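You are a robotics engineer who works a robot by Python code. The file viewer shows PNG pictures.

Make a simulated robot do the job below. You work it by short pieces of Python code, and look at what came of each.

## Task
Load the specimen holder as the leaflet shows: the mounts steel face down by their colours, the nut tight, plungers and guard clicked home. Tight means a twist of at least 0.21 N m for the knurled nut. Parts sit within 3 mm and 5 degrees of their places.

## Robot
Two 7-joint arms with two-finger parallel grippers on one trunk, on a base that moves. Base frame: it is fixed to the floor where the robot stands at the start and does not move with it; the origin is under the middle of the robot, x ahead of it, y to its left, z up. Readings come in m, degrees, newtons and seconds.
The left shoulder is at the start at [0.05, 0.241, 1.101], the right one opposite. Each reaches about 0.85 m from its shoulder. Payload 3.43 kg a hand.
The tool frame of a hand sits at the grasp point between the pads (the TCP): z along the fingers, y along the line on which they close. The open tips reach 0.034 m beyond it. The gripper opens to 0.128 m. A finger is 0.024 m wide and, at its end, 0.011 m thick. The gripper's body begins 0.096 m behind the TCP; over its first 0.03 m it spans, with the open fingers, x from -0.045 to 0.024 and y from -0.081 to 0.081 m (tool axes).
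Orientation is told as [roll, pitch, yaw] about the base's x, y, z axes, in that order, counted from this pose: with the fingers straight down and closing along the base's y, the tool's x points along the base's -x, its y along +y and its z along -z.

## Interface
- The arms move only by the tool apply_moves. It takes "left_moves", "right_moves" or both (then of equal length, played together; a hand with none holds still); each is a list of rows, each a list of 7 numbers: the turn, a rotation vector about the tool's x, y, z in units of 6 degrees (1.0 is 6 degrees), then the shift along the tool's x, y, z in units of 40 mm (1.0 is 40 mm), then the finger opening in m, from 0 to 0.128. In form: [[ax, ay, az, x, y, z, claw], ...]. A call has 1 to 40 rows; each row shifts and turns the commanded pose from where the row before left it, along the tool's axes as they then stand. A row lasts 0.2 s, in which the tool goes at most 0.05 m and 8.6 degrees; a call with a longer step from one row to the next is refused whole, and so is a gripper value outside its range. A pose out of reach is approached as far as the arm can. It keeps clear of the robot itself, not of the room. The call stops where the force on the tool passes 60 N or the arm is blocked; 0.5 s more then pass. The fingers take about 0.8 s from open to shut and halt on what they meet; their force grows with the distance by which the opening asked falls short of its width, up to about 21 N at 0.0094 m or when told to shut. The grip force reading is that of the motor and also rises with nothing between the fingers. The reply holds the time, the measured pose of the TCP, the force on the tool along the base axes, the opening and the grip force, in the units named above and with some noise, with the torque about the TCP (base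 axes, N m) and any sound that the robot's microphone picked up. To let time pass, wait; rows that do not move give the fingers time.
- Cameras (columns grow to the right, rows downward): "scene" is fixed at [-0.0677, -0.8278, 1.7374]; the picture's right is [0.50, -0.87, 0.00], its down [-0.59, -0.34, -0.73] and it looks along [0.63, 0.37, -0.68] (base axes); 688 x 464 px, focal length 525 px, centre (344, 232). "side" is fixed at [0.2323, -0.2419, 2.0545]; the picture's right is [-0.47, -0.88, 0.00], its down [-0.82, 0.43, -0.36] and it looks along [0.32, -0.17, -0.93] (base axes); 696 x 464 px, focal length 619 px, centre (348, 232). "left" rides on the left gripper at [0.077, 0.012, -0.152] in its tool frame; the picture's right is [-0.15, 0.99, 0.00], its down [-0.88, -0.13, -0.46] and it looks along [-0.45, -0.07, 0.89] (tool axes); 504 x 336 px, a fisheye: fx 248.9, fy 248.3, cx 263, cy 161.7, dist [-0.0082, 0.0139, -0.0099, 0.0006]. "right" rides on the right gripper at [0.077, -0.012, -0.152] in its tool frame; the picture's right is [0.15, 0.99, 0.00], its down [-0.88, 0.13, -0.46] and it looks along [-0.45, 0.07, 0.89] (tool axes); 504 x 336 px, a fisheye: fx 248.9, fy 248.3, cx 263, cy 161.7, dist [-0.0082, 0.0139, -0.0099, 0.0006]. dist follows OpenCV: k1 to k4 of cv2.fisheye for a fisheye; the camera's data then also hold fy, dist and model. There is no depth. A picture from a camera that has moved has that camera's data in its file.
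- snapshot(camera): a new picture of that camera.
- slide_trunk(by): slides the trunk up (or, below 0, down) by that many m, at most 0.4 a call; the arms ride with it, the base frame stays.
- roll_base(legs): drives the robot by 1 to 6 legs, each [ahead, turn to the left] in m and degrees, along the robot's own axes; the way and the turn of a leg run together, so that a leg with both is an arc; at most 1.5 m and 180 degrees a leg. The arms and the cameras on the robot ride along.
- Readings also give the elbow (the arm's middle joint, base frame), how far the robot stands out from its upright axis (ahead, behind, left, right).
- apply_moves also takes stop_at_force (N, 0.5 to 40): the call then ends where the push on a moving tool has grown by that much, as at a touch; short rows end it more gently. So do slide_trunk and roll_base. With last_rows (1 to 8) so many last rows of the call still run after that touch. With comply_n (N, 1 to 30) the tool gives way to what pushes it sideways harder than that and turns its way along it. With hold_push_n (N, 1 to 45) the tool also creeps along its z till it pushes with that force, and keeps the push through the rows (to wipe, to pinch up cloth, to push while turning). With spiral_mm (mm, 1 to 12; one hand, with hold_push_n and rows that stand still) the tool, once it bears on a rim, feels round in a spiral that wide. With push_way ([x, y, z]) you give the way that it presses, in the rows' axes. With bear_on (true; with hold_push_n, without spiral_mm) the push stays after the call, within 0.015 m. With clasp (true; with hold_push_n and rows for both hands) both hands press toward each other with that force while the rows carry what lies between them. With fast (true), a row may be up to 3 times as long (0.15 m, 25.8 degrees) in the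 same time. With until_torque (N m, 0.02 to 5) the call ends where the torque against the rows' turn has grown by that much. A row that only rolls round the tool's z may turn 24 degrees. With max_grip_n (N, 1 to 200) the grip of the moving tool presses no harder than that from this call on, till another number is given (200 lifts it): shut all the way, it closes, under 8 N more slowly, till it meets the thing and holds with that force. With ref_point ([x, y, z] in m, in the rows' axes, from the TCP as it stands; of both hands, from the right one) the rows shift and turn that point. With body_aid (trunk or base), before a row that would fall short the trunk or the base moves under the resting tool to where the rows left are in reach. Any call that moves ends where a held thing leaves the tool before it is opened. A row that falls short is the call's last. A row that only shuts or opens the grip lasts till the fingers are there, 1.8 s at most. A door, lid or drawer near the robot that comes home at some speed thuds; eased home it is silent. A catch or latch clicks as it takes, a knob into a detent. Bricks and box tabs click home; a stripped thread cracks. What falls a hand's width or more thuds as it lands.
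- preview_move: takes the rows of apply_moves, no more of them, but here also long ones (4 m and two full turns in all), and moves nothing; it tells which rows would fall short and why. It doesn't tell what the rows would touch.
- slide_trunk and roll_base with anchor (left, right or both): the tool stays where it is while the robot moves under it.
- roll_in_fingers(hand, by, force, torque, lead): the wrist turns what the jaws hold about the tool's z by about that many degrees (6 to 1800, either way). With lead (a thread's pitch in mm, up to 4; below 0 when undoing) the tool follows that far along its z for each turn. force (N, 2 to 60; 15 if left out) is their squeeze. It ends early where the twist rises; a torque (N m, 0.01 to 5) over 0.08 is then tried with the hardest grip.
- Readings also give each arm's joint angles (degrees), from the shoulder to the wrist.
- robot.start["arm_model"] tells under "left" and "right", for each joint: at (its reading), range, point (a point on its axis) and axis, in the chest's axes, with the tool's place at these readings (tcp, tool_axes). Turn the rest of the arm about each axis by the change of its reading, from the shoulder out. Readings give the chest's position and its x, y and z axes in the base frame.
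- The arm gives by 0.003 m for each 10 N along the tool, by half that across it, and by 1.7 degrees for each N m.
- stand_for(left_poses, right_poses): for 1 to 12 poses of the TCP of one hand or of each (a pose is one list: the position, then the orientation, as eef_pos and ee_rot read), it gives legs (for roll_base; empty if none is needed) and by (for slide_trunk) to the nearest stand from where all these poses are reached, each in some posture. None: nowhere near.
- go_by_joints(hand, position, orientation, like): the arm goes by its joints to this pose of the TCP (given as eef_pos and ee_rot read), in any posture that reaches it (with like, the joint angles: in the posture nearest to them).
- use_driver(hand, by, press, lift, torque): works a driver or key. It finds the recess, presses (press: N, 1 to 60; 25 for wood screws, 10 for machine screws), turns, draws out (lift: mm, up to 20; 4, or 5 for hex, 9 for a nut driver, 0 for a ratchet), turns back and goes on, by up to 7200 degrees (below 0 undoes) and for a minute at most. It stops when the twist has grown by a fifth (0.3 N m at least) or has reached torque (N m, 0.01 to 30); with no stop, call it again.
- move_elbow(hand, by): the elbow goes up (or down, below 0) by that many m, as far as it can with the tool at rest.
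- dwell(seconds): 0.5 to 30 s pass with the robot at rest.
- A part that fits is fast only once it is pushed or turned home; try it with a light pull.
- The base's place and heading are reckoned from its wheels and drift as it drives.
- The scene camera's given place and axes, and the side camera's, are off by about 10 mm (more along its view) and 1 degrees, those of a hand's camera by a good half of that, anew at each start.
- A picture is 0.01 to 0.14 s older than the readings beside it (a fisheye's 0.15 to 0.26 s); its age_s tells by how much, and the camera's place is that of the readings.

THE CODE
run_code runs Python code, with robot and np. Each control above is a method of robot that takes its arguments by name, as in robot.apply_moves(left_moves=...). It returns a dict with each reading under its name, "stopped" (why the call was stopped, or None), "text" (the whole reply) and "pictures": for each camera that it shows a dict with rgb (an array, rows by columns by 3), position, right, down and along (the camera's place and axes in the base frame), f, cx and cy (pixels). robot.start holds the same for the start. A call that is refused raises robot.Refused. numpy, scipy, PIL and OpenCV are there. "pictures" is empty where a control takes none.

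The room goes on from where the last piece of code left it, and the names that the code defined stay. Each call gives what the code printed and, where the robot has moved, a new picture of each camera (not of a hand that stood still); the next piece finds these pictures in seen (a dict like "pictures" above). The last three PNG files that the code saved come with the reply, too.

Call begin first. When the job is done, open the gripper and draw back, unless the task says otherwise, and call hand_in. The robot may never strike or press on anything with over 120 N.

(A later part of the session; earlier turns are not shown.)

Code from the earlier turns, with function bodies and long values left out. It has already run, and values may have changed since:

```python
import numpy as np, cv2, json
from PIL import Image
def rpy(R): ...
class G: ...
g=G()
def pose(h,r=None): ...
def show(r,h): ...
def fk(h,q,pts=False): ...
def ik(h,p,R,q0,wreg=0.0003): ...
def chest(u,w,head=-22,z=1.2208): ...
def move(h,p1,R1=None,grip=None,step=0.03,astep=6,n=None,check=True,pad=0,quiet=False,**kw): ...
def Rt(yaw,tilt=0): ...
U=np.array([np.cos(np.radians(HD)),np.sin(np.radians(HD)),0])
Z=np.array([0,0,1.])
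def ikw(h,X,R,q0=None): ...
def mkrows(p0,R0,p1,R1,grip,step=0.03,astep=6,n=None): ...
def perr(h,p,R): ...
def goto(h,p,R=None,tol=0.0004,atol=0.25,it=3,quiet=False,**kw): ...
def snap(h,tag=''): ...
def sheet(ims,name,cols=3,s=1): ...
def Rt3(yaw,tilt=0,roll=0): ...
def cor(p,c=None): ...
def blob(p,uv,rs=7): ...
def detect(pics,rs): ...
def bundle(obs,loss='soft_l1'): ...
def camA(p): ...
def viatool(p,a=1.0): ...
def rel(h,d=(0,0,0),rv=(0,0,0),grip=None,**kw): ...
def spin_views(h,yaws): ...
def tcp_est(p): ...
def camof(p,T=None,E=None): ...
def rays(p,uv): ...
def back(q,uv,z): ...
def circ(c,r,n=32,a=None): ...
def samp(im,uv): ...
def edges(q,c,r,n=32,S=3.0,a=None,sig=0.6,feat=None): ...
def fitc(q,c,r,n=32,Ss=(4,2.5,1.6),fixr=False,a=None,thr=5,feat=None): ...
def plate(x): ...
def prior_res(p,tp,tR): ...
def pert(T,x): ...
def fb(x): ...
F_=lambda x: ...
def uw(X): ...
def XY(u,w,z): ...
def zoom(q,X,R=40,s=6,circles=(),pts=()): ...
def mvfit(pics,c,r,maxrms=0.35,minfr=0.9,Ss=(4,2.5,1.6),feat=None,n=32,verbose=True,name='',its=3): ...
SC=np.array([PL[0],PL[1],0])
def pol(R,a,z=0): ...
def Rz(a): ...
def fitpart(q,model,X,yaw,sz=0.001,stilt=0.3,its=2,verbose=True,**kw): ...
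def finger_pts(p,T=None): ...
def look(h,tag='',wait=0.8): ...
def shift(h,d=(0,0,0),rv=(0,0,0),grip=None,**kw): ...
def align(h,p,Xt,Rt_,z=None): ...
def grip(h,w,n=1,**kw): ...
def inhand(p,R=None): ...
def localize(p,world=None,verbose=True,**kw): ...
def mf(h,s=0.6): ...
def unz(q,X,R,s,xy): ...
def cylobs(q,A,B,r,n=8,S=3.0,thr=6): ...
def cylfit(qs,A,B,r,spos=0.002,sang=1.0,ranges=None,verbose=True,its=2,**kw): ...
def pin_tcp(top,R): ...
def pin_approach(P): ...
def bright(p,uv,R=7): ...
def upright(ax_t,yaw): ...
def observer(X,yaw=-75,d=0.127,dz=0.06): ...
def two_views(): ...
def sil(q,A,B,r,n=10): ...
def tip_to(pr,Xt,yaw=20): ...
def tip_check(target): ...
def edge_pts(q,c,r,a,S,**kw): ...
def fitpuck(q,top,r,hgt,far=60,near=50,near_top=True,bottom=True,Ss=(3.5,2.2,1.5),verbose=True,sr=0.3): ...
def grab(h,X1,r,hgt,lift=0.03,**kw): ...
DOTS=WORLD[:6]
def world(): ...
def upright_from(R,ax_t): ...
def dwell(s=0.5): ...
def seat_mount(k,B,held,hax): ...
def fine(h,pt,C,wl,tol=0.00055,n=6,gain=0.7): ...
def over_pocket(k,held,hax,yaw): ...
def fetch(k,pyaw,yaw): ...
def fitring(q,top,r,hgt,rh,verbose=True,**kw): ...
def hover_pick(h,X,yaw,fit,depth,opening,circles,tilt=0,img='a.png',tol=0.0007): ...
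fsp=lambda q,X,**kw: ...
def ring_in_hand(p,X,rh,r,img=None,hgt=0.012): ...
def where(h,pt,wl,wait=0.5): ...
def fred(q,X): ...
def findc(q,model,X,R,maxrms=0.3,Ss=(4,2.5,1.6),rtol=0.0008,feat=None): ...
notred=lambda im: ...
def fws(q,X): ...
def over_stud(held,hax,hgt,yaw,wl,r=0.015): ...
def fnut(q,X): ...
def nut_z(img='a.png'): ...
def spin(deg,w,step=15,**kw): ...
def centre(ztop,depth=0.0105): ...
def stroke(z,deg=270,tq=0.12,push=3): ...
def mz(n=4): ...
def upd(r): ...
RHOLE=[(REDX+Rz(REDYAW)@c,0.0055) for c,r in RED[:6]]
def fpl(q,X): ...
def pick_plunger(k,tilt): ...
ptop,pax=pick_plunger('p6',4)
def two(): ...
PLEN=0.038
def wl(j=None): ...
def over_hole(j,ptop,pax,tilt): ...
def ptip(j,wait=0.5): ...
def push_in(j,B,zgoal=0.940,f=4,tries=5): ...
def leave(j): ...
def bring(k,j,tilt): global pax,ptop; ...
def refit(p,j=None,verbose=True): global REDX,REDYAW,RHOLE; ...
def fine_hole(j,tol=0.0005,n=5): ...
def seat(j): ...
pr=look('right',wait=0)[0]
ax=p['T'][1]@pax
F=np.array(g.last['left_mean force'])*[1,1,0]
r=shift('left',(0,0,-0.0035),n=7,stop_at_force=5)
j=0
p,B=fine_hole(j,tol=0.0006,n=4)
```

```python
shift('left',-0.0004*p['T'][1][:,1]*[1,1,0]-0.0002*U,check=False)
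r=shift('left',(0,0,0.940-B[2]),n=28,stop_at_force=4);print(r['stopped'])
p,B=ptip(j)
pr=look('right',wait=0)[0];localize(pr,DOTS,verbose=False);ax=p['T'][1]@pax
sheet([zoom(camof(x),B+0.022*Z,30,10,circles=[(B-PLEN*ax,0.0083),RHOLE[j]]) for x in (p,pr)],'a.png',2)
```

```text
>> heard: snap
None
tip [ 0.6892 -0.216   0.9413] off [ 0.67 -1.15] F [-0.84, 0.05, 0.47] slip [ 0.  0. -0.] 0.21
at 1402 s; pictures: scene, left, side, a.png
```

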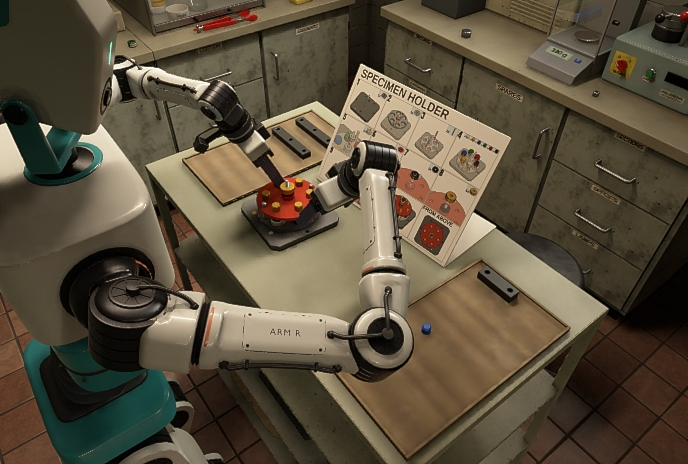

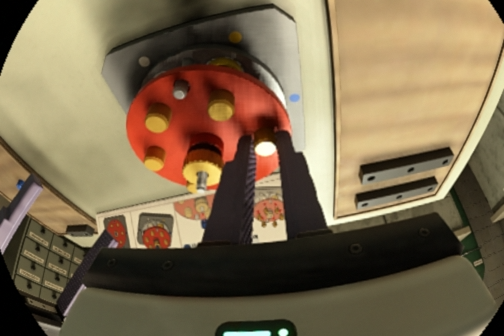

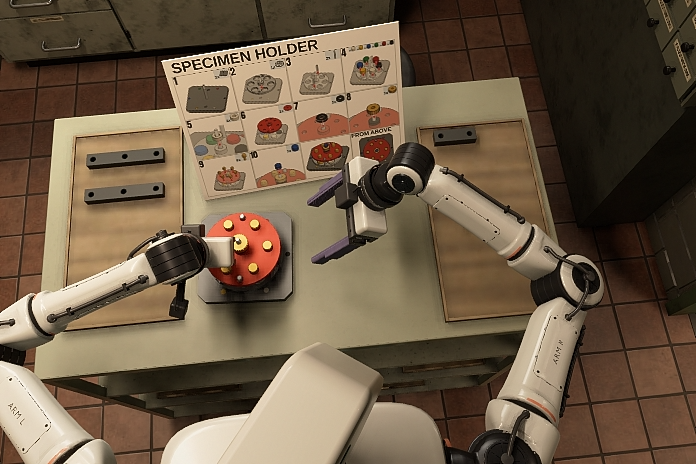

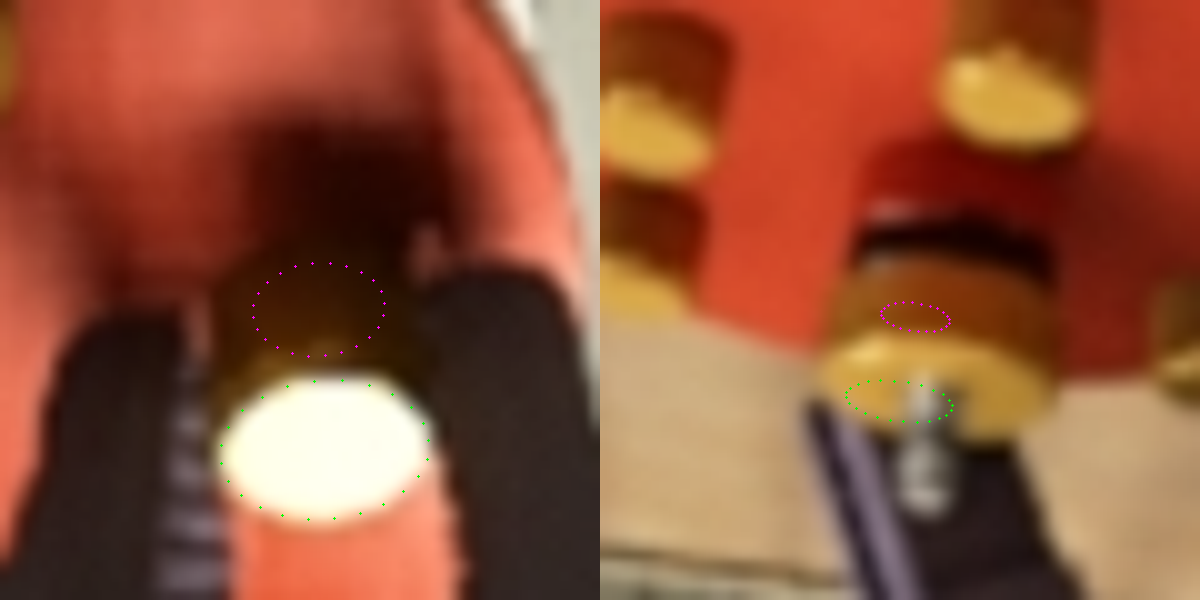

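```python
p,B=seat(j)
leave(j)
move('left',XY(0.713,0.2,1.09),quiet=True)
move('left',XY(0.713,0.195,1.04),Rt(-90,35),grip=0.10,quiet=True)
pl_=look('left')[0];localize(pl_,DOTS);pr=look('right',wait=0)[0];localize(pr,DOTS)
sheet([zoom(camof(x),SC+0.97*Z,95,4,circles=[(RHOLE[i][0]*[1,1,0]+0.9788*Z,0.0083) for i in range(6)]) for x in (pl_,pr)],'a.png',2)
```

```text
tip [ 0.6895 -0.2159  0.9413] off [ 0.9  -1.07] F [1.44, -1.57, 2.11] slip [ 0.   0.1 -0. ] 0.24
tip [ 0.6893 -0.2158  0.9413] off [ 0.75 -0.99] F [-0.87, -0.63, 4.9] slip [-0.   0.1  0. ] 0.24
released [-0.31  0.14 -0.24]
loc [ 0.7322 -0.1088  1.0382] [  -0.24  -34.74 -113.44] d mm [0.05 0.52 0.44] n [0, 2] px 0.13
loc [ 0.6002 -0.4051  1.0449] [-2.000e-02 -3.496e+01  6.623e+01] d mm [ 0.15 -0.02  0.02] n [3, 4, 5] px 0.06
at 1414 s; pictures: scene, left, side, a.png
```

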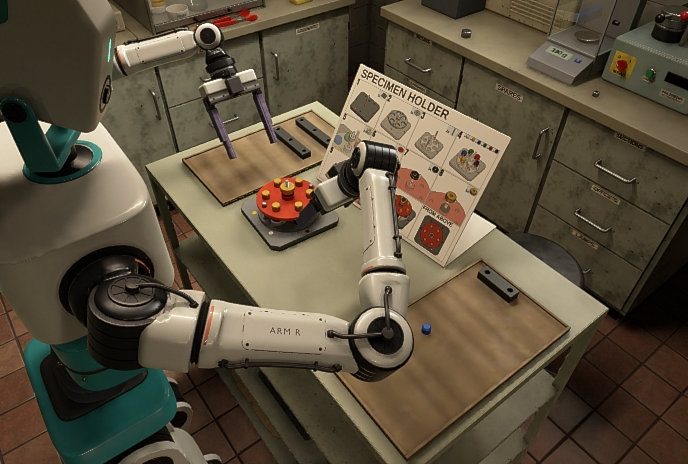

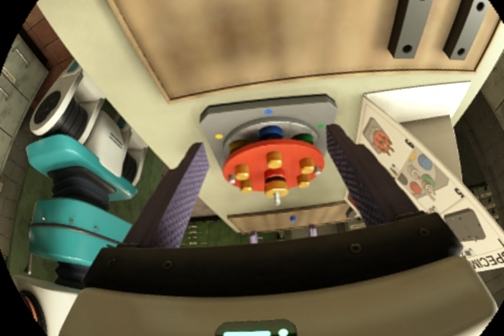

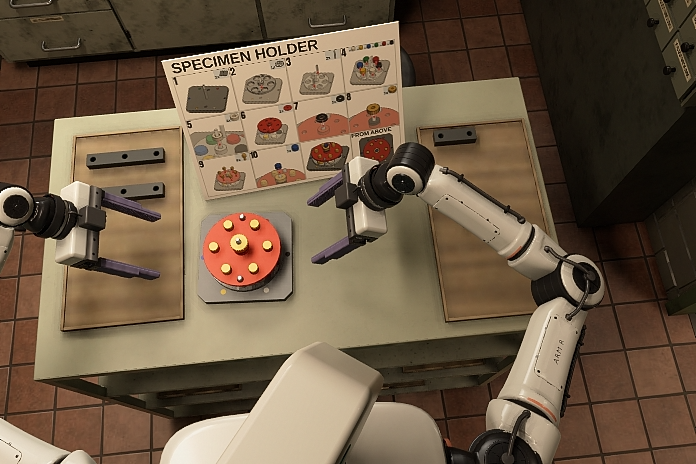

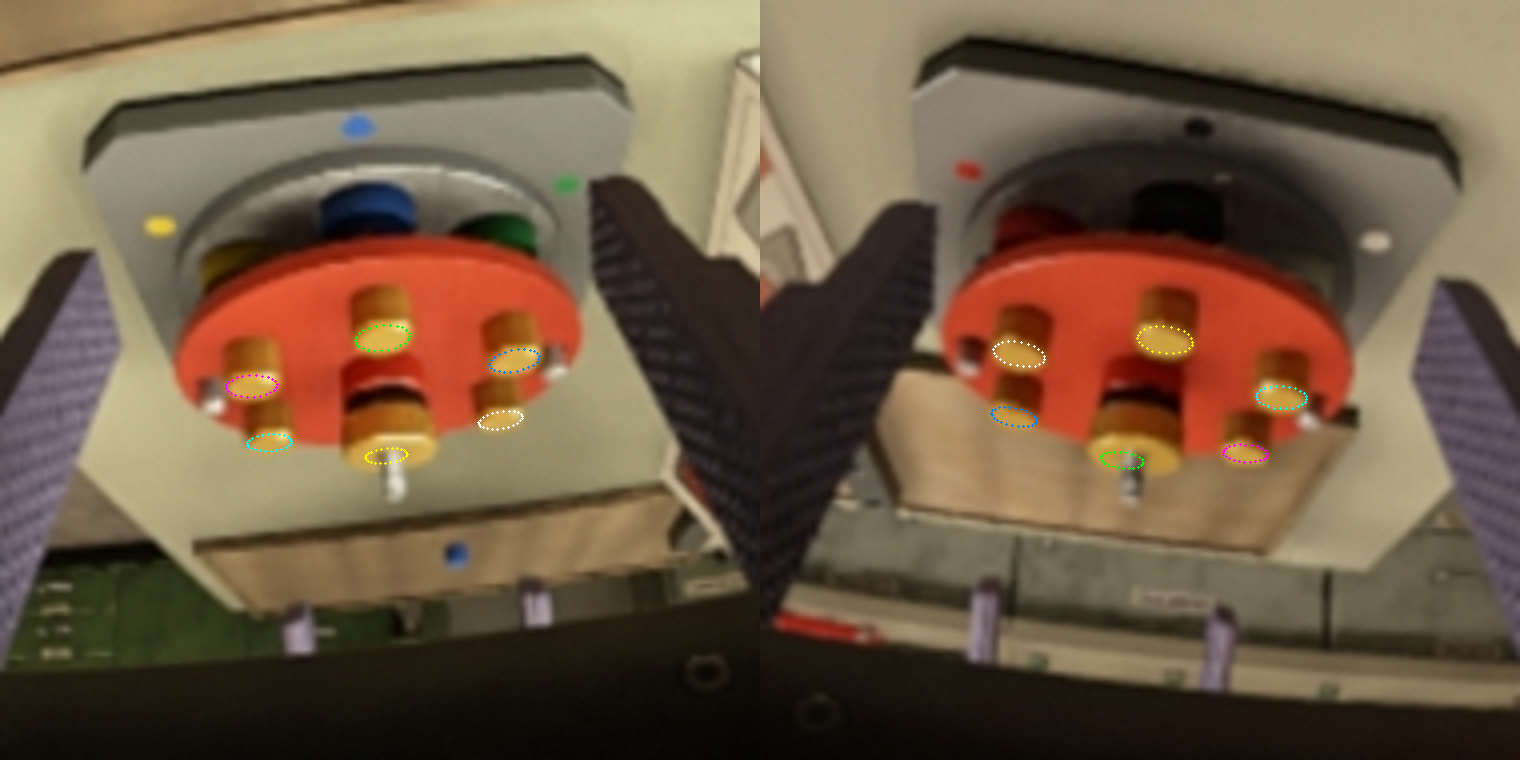

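```python
G0=np.array([0.5165,-0.6716,0.928])
move('right',XY(0.713,-0.2,1.07),Rt(45,15),quiet=True)
GP=[]
for yaw,tilt,dz in [(60,0,0.075),(0,0,0.075),(-50,0,0.075)]:
    R=Rt(yaw,tilt);goto('right',G0+dz*Z,R,it=1,grip=0.06,quiet=True);GP.append(look('right',wait=0.5)[0])
sheet([zoom(camof(x),G0,25,10,circles=[(G0,0.0085),(G0*[1,1,0]+0.913*Z,0.0085)]) for x in GP],'a.png',3)
```

```text
at 1427 s; pictures: scene, right, side, a.png
```

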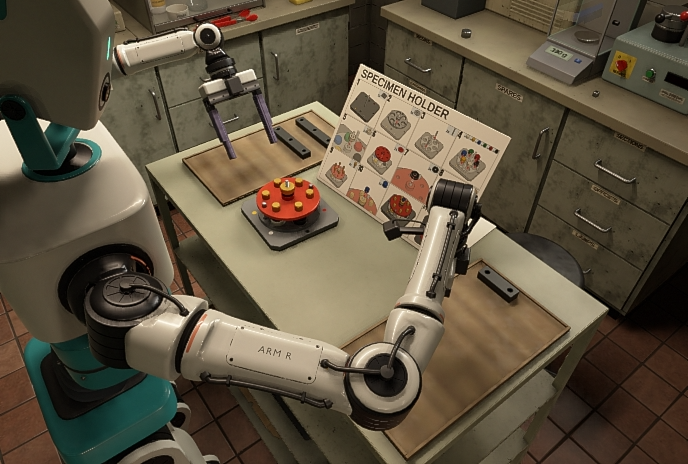

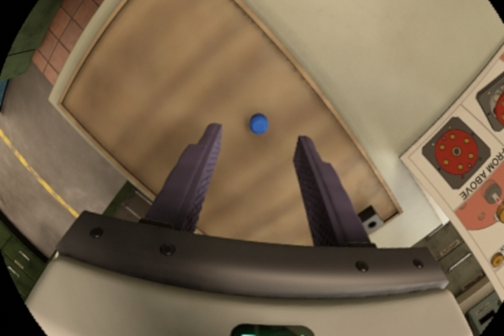

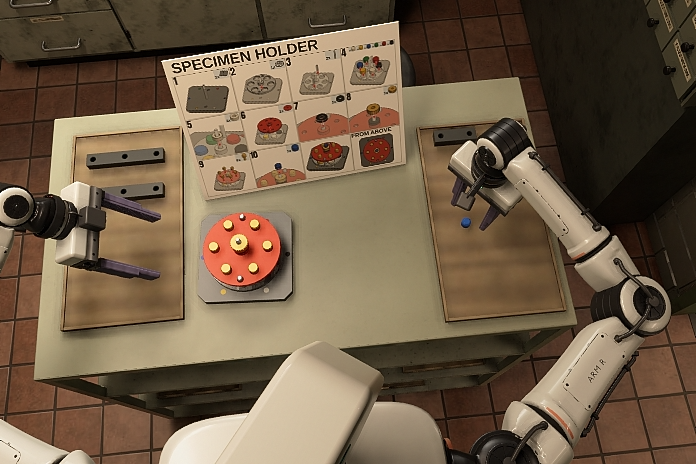

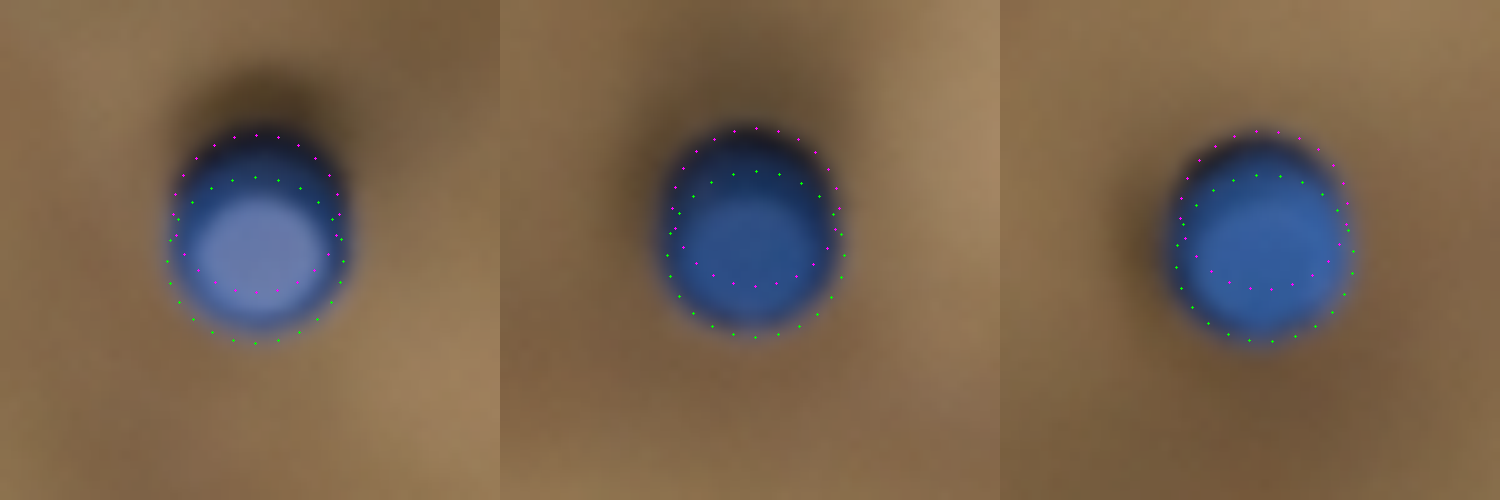

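```python
R=Rt(0,0);move('right',G0+0.1*Z,R,quiet=True)
R=Rt(60,35);goto('right',G0+0.085*Z-0.045*R[:,2]*[1,1,0]/np.linalg.norm(R[:2,2]),R,it=1,grip=0.06,quiet=True);GP.append(look('right',wait=0.5)[0])
x=GP[-1]
sheet([zoom(camof(x),G0,25,12),zoom(camof(x),G0,25,12,circles=[(G0,0.0063),(G0-0.003*Z,0.009),(G0*[1,1,0]+0.913*Z,0.009)])],'a.png',2)
```

```text
at 1433 s; pictures: scene, right, side, a.png
```

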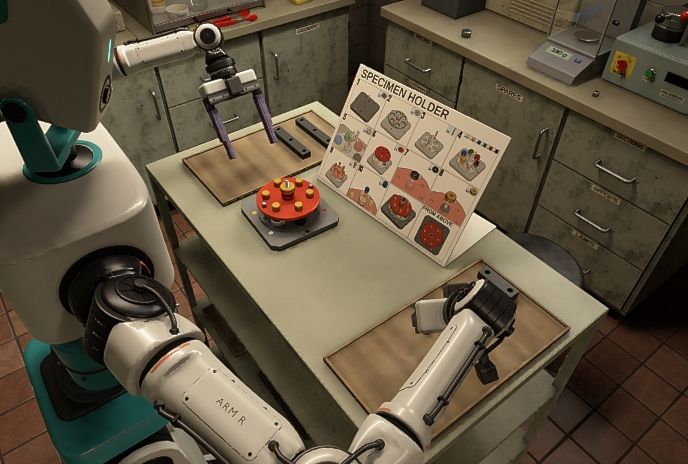

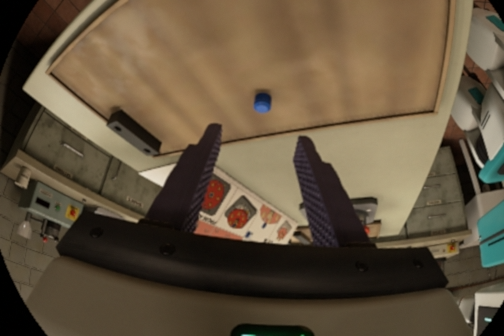

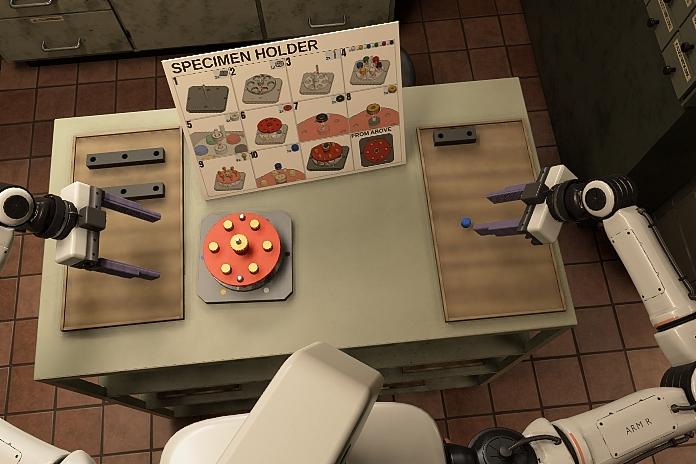

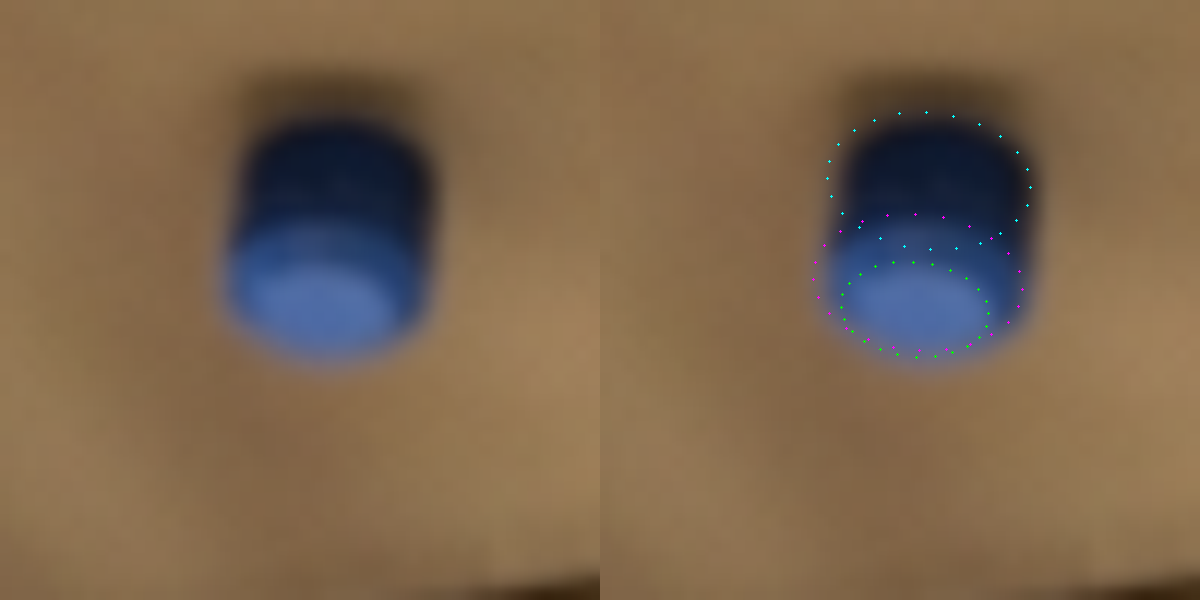

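```python
def fguard(q,X):
    return fitpuck(q,X-0.003*Z,0.009,0.012,far=95,near=45,near_top=False,bottom=True)+0.003*Z
for x in GP: fguard(camof(x),G0)
move('right',G0+0.11*Z,Rt(20,0),quiet=True)
p,G1=hover_pick('right',G0,0,fguard,0.0122,0.036,[(0,0.0062),(-0.003,0.009),(-0.015,0.009)])
print(G1,mf('right'))
```

```text
puck [ 0.5158 -0.6716  0.925 ] r 9.05 groups [(15, -0.07), (13, 0.03)]
puck [ 0.5164 -0.6723  0.925 ] r 8.82 groups [(15, -0.01), (13, -0.01)]
puck [ 0.5163 -0.6723  0.925 ] r 8.77 groups [(13, -0.02), (13, 0.0)]
puck [ 0.5165 -0.6705  0.925 ] r 9.02 groups [(15, -0.15), (13, 0.05)]
puck [ 0.5161 -0.6715  0.925 ] r 8.92 groups [(15, 0.03), (13, -0.04)]
align [ -0.94  -0.28 -18.26] [0.   0.13 0.1 ]
puck [ 0.5152 -0.6727  0.925 ] r 8.91 groups [(15, -0.05), (13, -0.0)]
left over [-0.34  0.49 -0.6 ]
[ 0.51523339 -0.67272363  0.928     ] [ 0.03  0.23 -0.05]
at 1441 s; pictures: scene, right, side, a.png
```

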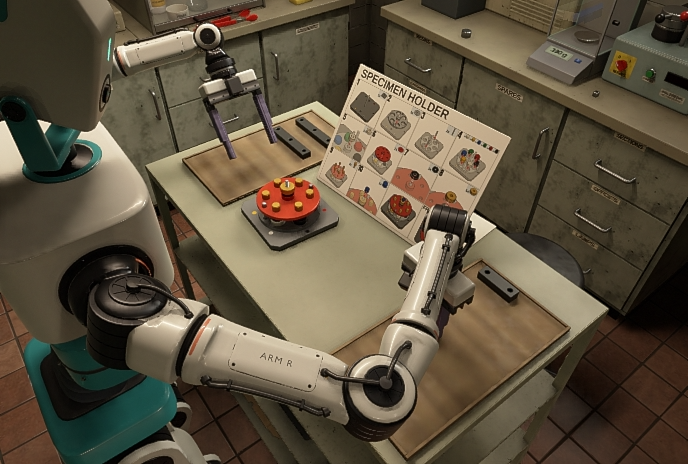

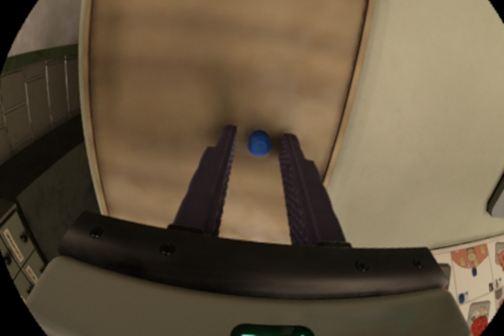

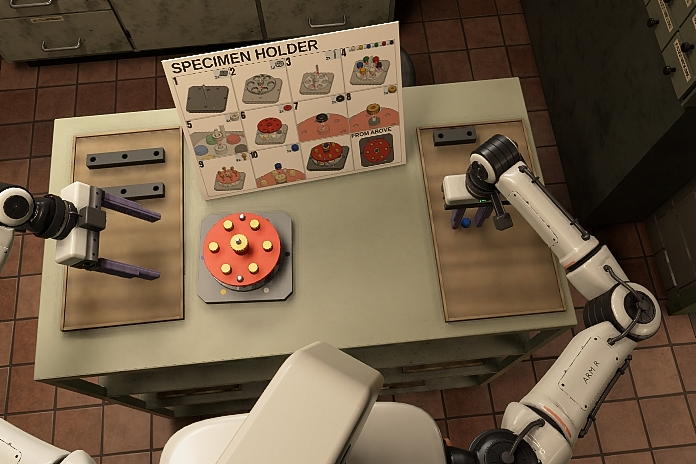

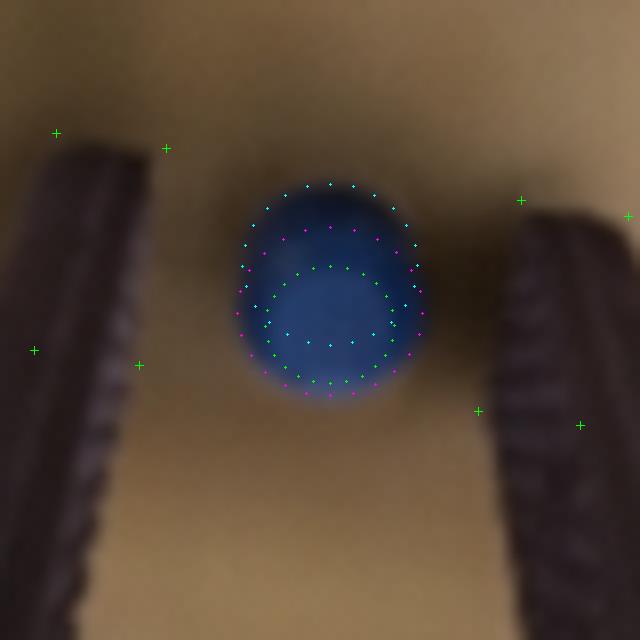

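```python
grip('right',0.0);print('gripped',mf('right'),g.last['right_grip_width'])
pg,q=look('right',wait=0);gax=pg['T'][1].T@(-Z)
fg2=lambda q,X: fitpuck(q,X-0.003*Z,0.009,0.012,far=55,near=45,near_top=False,bottom=True)+0.003*Z
X2=fg2(q,G1);gtop=pg['T'][1].T@(X2-pg['T'][0]);print('top in hand',gtop.round(4),gax.round(4))
r=shift('right',(0,0,0.03),n=10,stop_at_force=6);print(r['stopped'],mf('right'),g.last['right_grip_width'])
p,q=look('right',wait=0);Xn=p['T'][0]+p['T'][1]@gtop;X3=fg2(q,Xn);print('again',(p['T'][1].T@(X3-p['T'][0])).round(4))
cs=lambda X:[(X,0.0062),(X-0.003*Z,0.009),(X-0.015*Z,0.009)]
sheet([zoom(camof(pg),X2,25,12,circles=cs(X2)),zoom(q,Xn,25,12,circles=cs(Xn))],'a.png',2)
```

```text
gripped [-0.2   0.08  0.46] 0.0174
puck [ 0.515  -0.6729  0.925 ] r 8.79 groups [(15, 0.0), (13, -0.03)]
top in hand [0.0007 0.0001 0.0224] [ 0.0017 -0.0011  1.    ]
None [-0.05 -0.37 -0.18] 0.0174
puck [ 0.5147 -0.6718  0.9551] r 8.82 groups [(15, -0.02), (13, -0.02)]
again [ 0.0007 -0.0001  0.0224]
at 1446 s; pictures: scene, right, side, a.png
```

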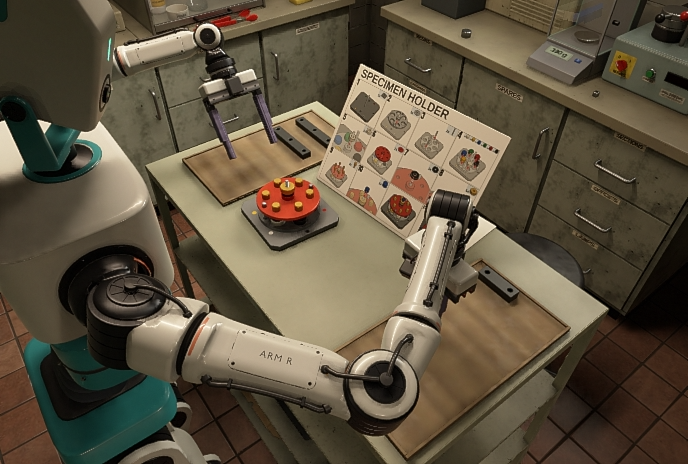

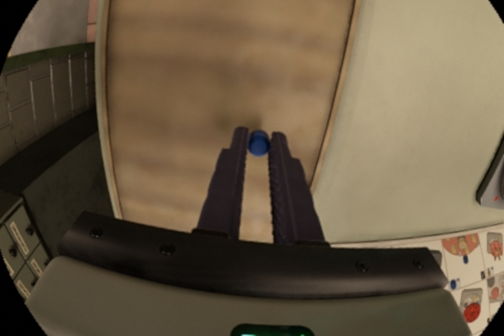

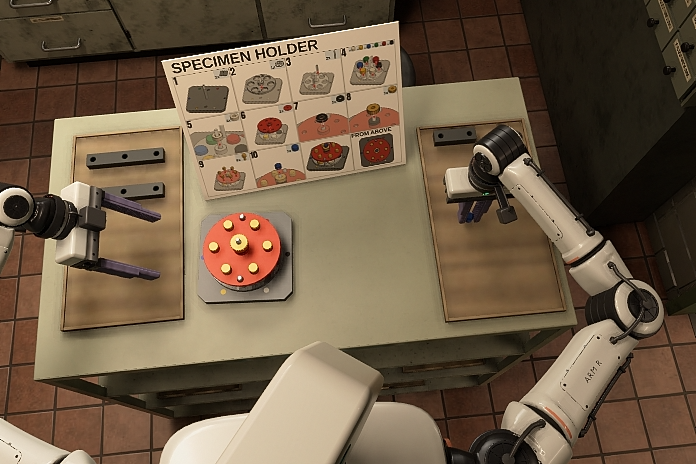

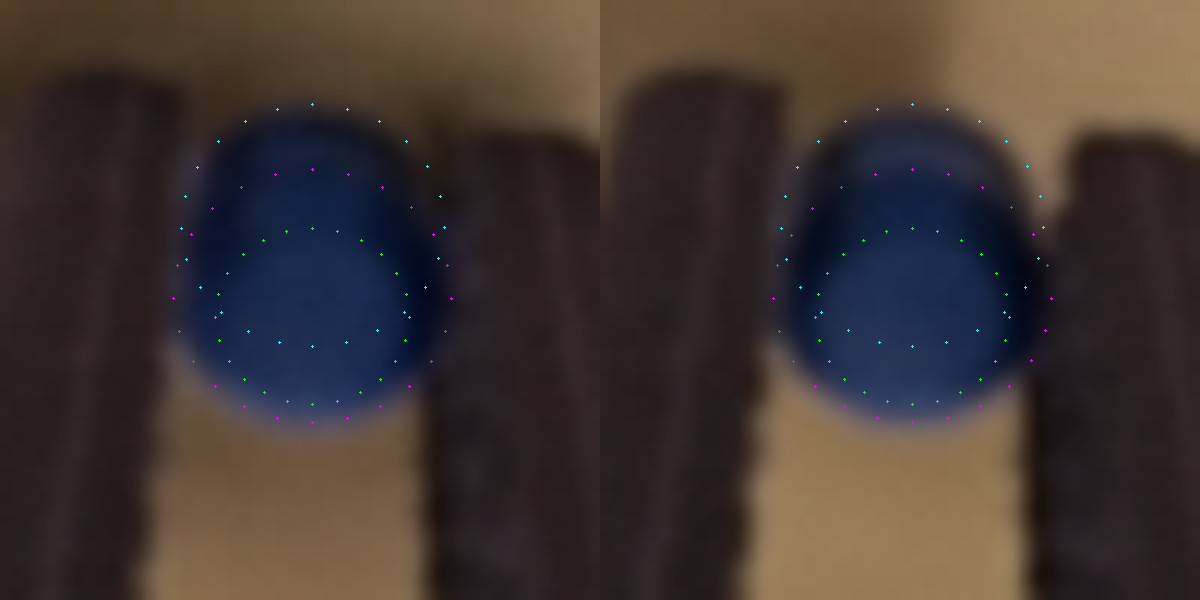

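```python
shift('right',(0,0,0.08))
p,B=over_stud(gtop,gax,0.015,65,DOTS,r=0.0088)
print('lean',np.degrees((p['T'][1]@gax)[:2]).round(2))
```

```text
loc [ 0.6656 -0.258   1.0708] [-0.07 -0.05 41.09] d mm [ 0.48  0.31 -0.13] n [3, 4] px 0.04
align [  0.24  -1.25 -16.55] [0.13 0.05 0.21]
loc [ 0.6668 -0.26    1.0547] [-6.000e-02 -2.000e-02  4.111e+01] d mm [-0.71  0.39  0.08] n [3, 4] px 0.04
point [ 0.6662 -0.2605  1.0173] off [-0.9   0.78 -0.  ]
point [ 0.6657 -0.2595  1.0176] off [-0.39 -0.14 -0.  ]
loc [ 0.732  -0.1079  1.0387] [  -0.17  -34.69 -113.42] d mm [ 0.36 -0.09 -0.11] n [2] px 0.03
lean [ 0.02 -0.12]
at 1456 s; pictures: scene, right, side, a.png
```

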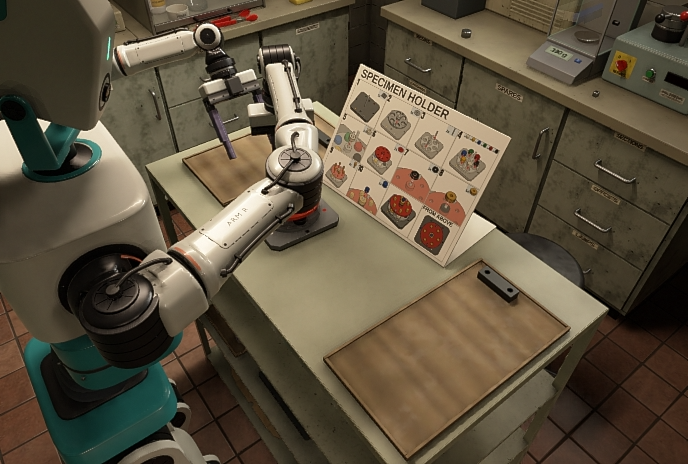

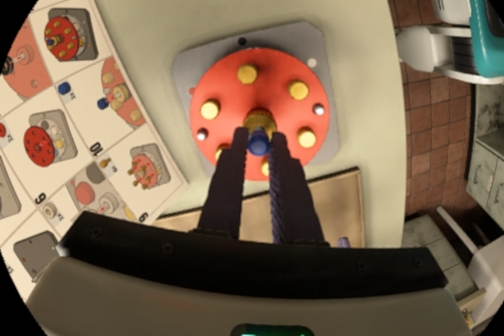

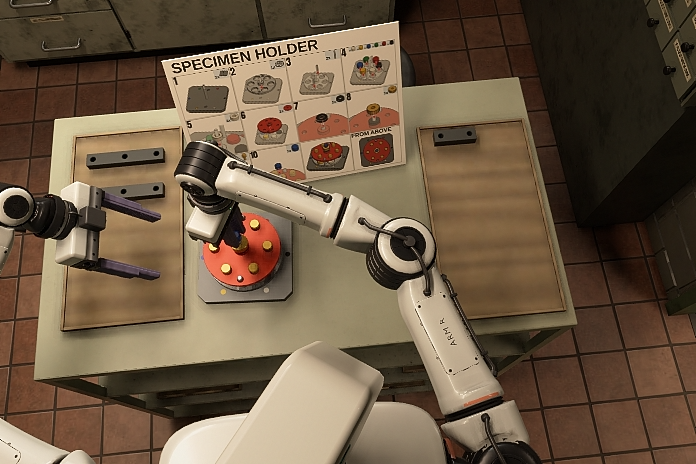

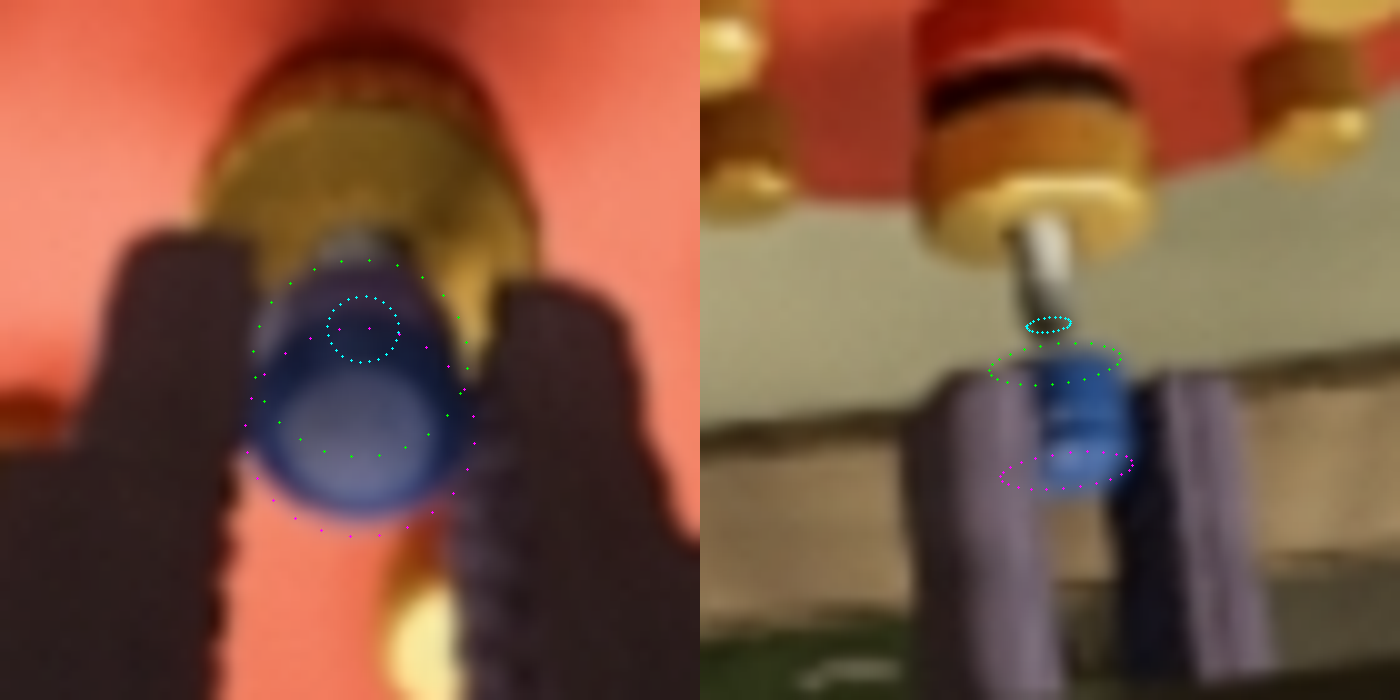

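```python
gbot=gtop+0.015*gax
def gwhere(img=True):
    p,q=look('right',wait=0.5);localize(p,DOTS,verbose=False);B=p['T'][0]+p['T'][1]@gbot
    print('bottom',B.round(4),'off',((B-SC)[:2]*1000).round(2),'F',g.last.get('right_mean force'),'w',g.last['right_grip_width'])
    if img:
        pl_=look('left',wait=0)[0];localize(pl_,DOTS,verbose=False)
        sheet([zoom(camof(x),B,30,10,circles=[(B,0.0088),(B+0.012*Z,0.0088),(B+0.015*Z,0.006)]) for x in (p,pl_)],'a.png',2)
    return p,B
r=shift('right',(0,0,0.9985-B[2]),n=24,stop_at_force=4);print(r['stopped'])
p,B=gwhere()
```

```text
>> heard: snap
stopped in row 22 (right hand): the force on the tool changed by as much as was asked; the commanded pose now lies on the row's line, as far along as the tool got
bottom [ 0.6656 -0.2595  1.0036] off [0.34 0.18] F [-3.27, 0.47, 2.56] w 0.0173
at 1461 s; pictures: scene, right, side, a.png
```

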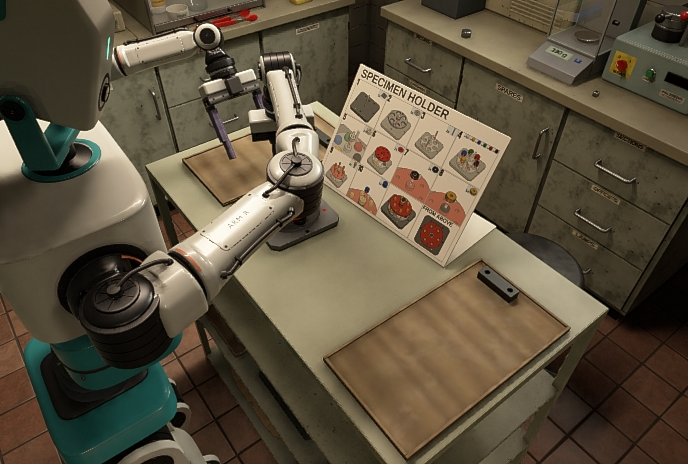

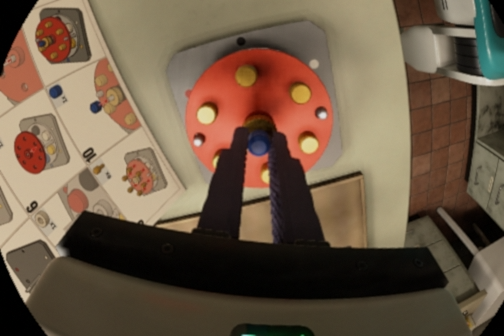

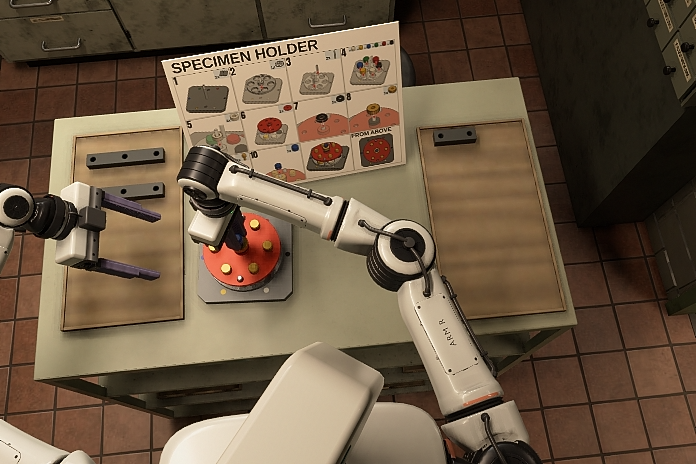

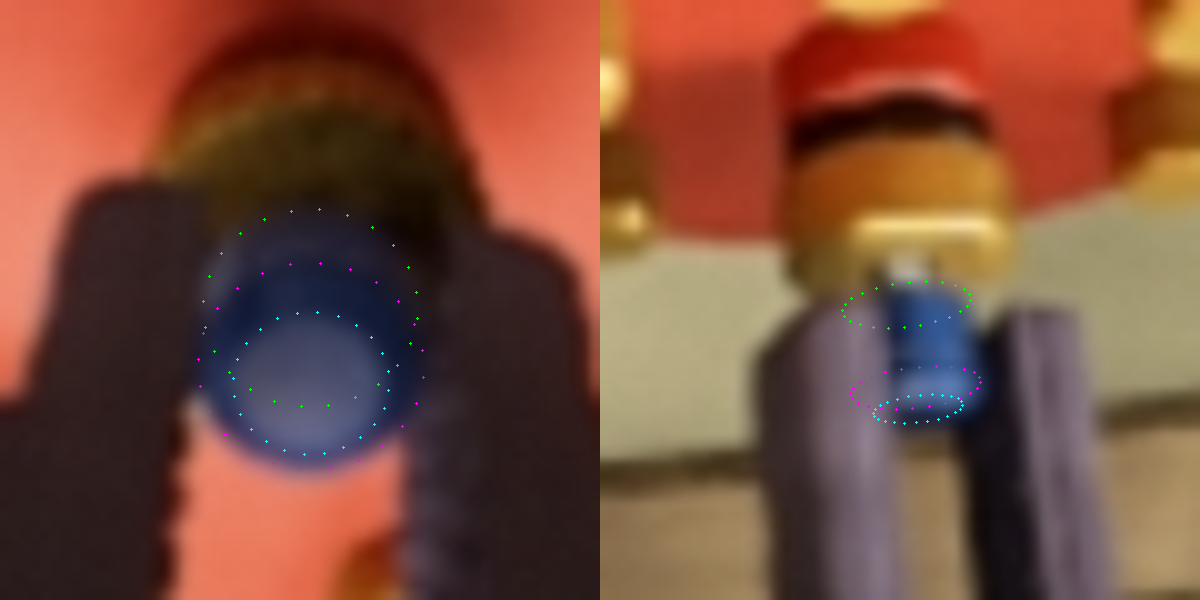

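```python
F=np.array(g.last['right_mean force'])*[1,1,0]
shift('right',F/np.linalg.norm(F)*0.0006,check=False);print(mf('right'))
tot=0
for i in range(5):
    shift('right',(0,0,-0.0007),check=False);tot+=0.0007;p,B=gwhere(False)
    if g.last['right_mean force'][2]>7: break
for i in range(8):
    shift('right',(0,0,0.0007),check=False);p,B=gwhere(False)
    if g.last['right_mean force'][2]<-1.3: break
```

```text
[-2.93  0.94  2.34]
bottom [ 0.6656 -0.2595  1.0036] off [0.32 0.18] F [-3.33, 0.7, 2.66] w 0.0173
bottom [ 0.6654 -0.2594  1.0031] off [0.15 0.26] F [-1.8, 1.97, 4.73] w 0.0173
bottom [ 0.6654 -0.2594  1.003 ] off [0.12 0.28] F [-3.29, 0.58, 6.61] w 0.0173
bottom [ 0.6655 -0.2595  1.0032] off [0.22 0.23] F [-0.68, 0.32, 8.05] w 0.0173
bottom [ 0.6655 -0.2594  1.0032] off [0.2  0.24] F [-0.91, 0.75, 6.05] w 0.0173
bottom [ 0.6654 -0.2594  1.0037] off [0.15 0.26] F [-2.54, -0.23, 3.82] w 0.0173
bottom [ 0.6655 -0.2595  1.0037] off [0.19 0.22] F [-3.01, -0.39, 2.1] w 0.0173
bottom [ 0.6655 -0.2595  1.0037] off [0.17 0.22] F [-2.17, -0.73, 2.24] w 0.0173
bottom [ 0.6654 -0.2594  1.0034] off [0.09 0.27] F [-1.11, 1.68, 2.33] w 0.0173
bottom [ 0.6654 -0.2594  1.0034] off [0.08 0.28] F [-1.47, 2.4, 0.51] w 0.0173
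bottom [ 0.6654 -0.2594  1.0034] off [0.1  0.26] F [-1.56, 2.11, -1.32] w 0.0173
at 1471 s; pictures: scene, side
```

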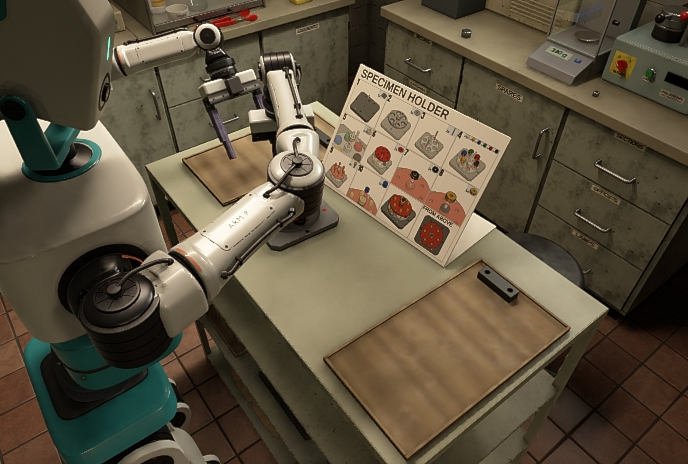

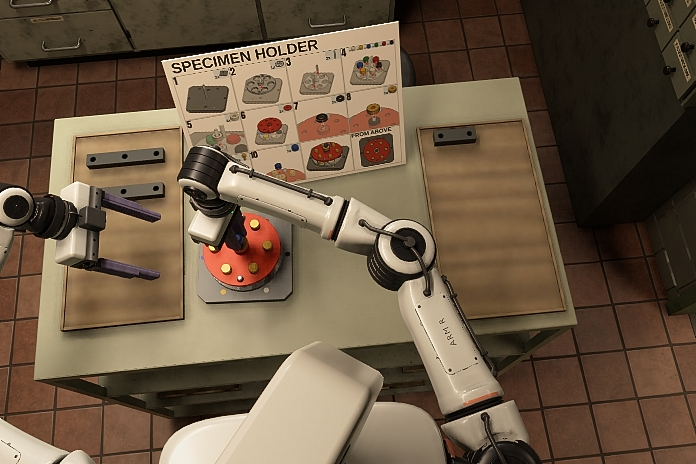

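```python
shift('right',(0,0,-0.0007),check=False);print(mf('right'))
grip('right',0.034);print(mf('right'))
shift('right',(0,0,0.02),step=0.005);shift('right',(0,0,0.04),step=0.02)
pt=look('right')[0];localize(pt,DOTS)
move('right',XY(0.713,-0.15,1.1),quiet=True)
move('right',XY(0.713,-0.13,1.045),Rt(90,35),grip=0.10,quiet=True)
pr=look('right')[0];localize(pr,DOTS);pl_=look('left',wait=0)[0];localize(pl_,DOTS)
sheet([np.ascontiguousarray(zoom(camof(x),SC+0.97*Z,95,4)[::-1,::-1]) for x in (pl_,pr)],'a.png',2)
Image.fromarray(zoom(camof(pt),SC+0.96*Z,95,5)).save('b.png')
```

```text
[-1.31  2.48 -1.97]
[0.03 0.33 0.33]
loc [ 0.6664 -0.2596  1.1008] [ 0.25 -0.05 41.51] d mm [-0.66 -0.72 -0.17] n [3, 4, 5] px 0.06
loc [ 0.6018 -0.405   1.0443] [-3.000e-02 -3.514e+01  6.616e+01] d mm [-0.15  0.31 -0.11] n [3, 4, 5] px 0.05
loc [ 0.732  -0.1077  1.0387] [  -0.17  -34.7  -113.42] d mm [ 0.45 -0.24 -0.04] n [2] px 0.05
at 1482 s; pictures: scene, right, side, a.png, b.png
```

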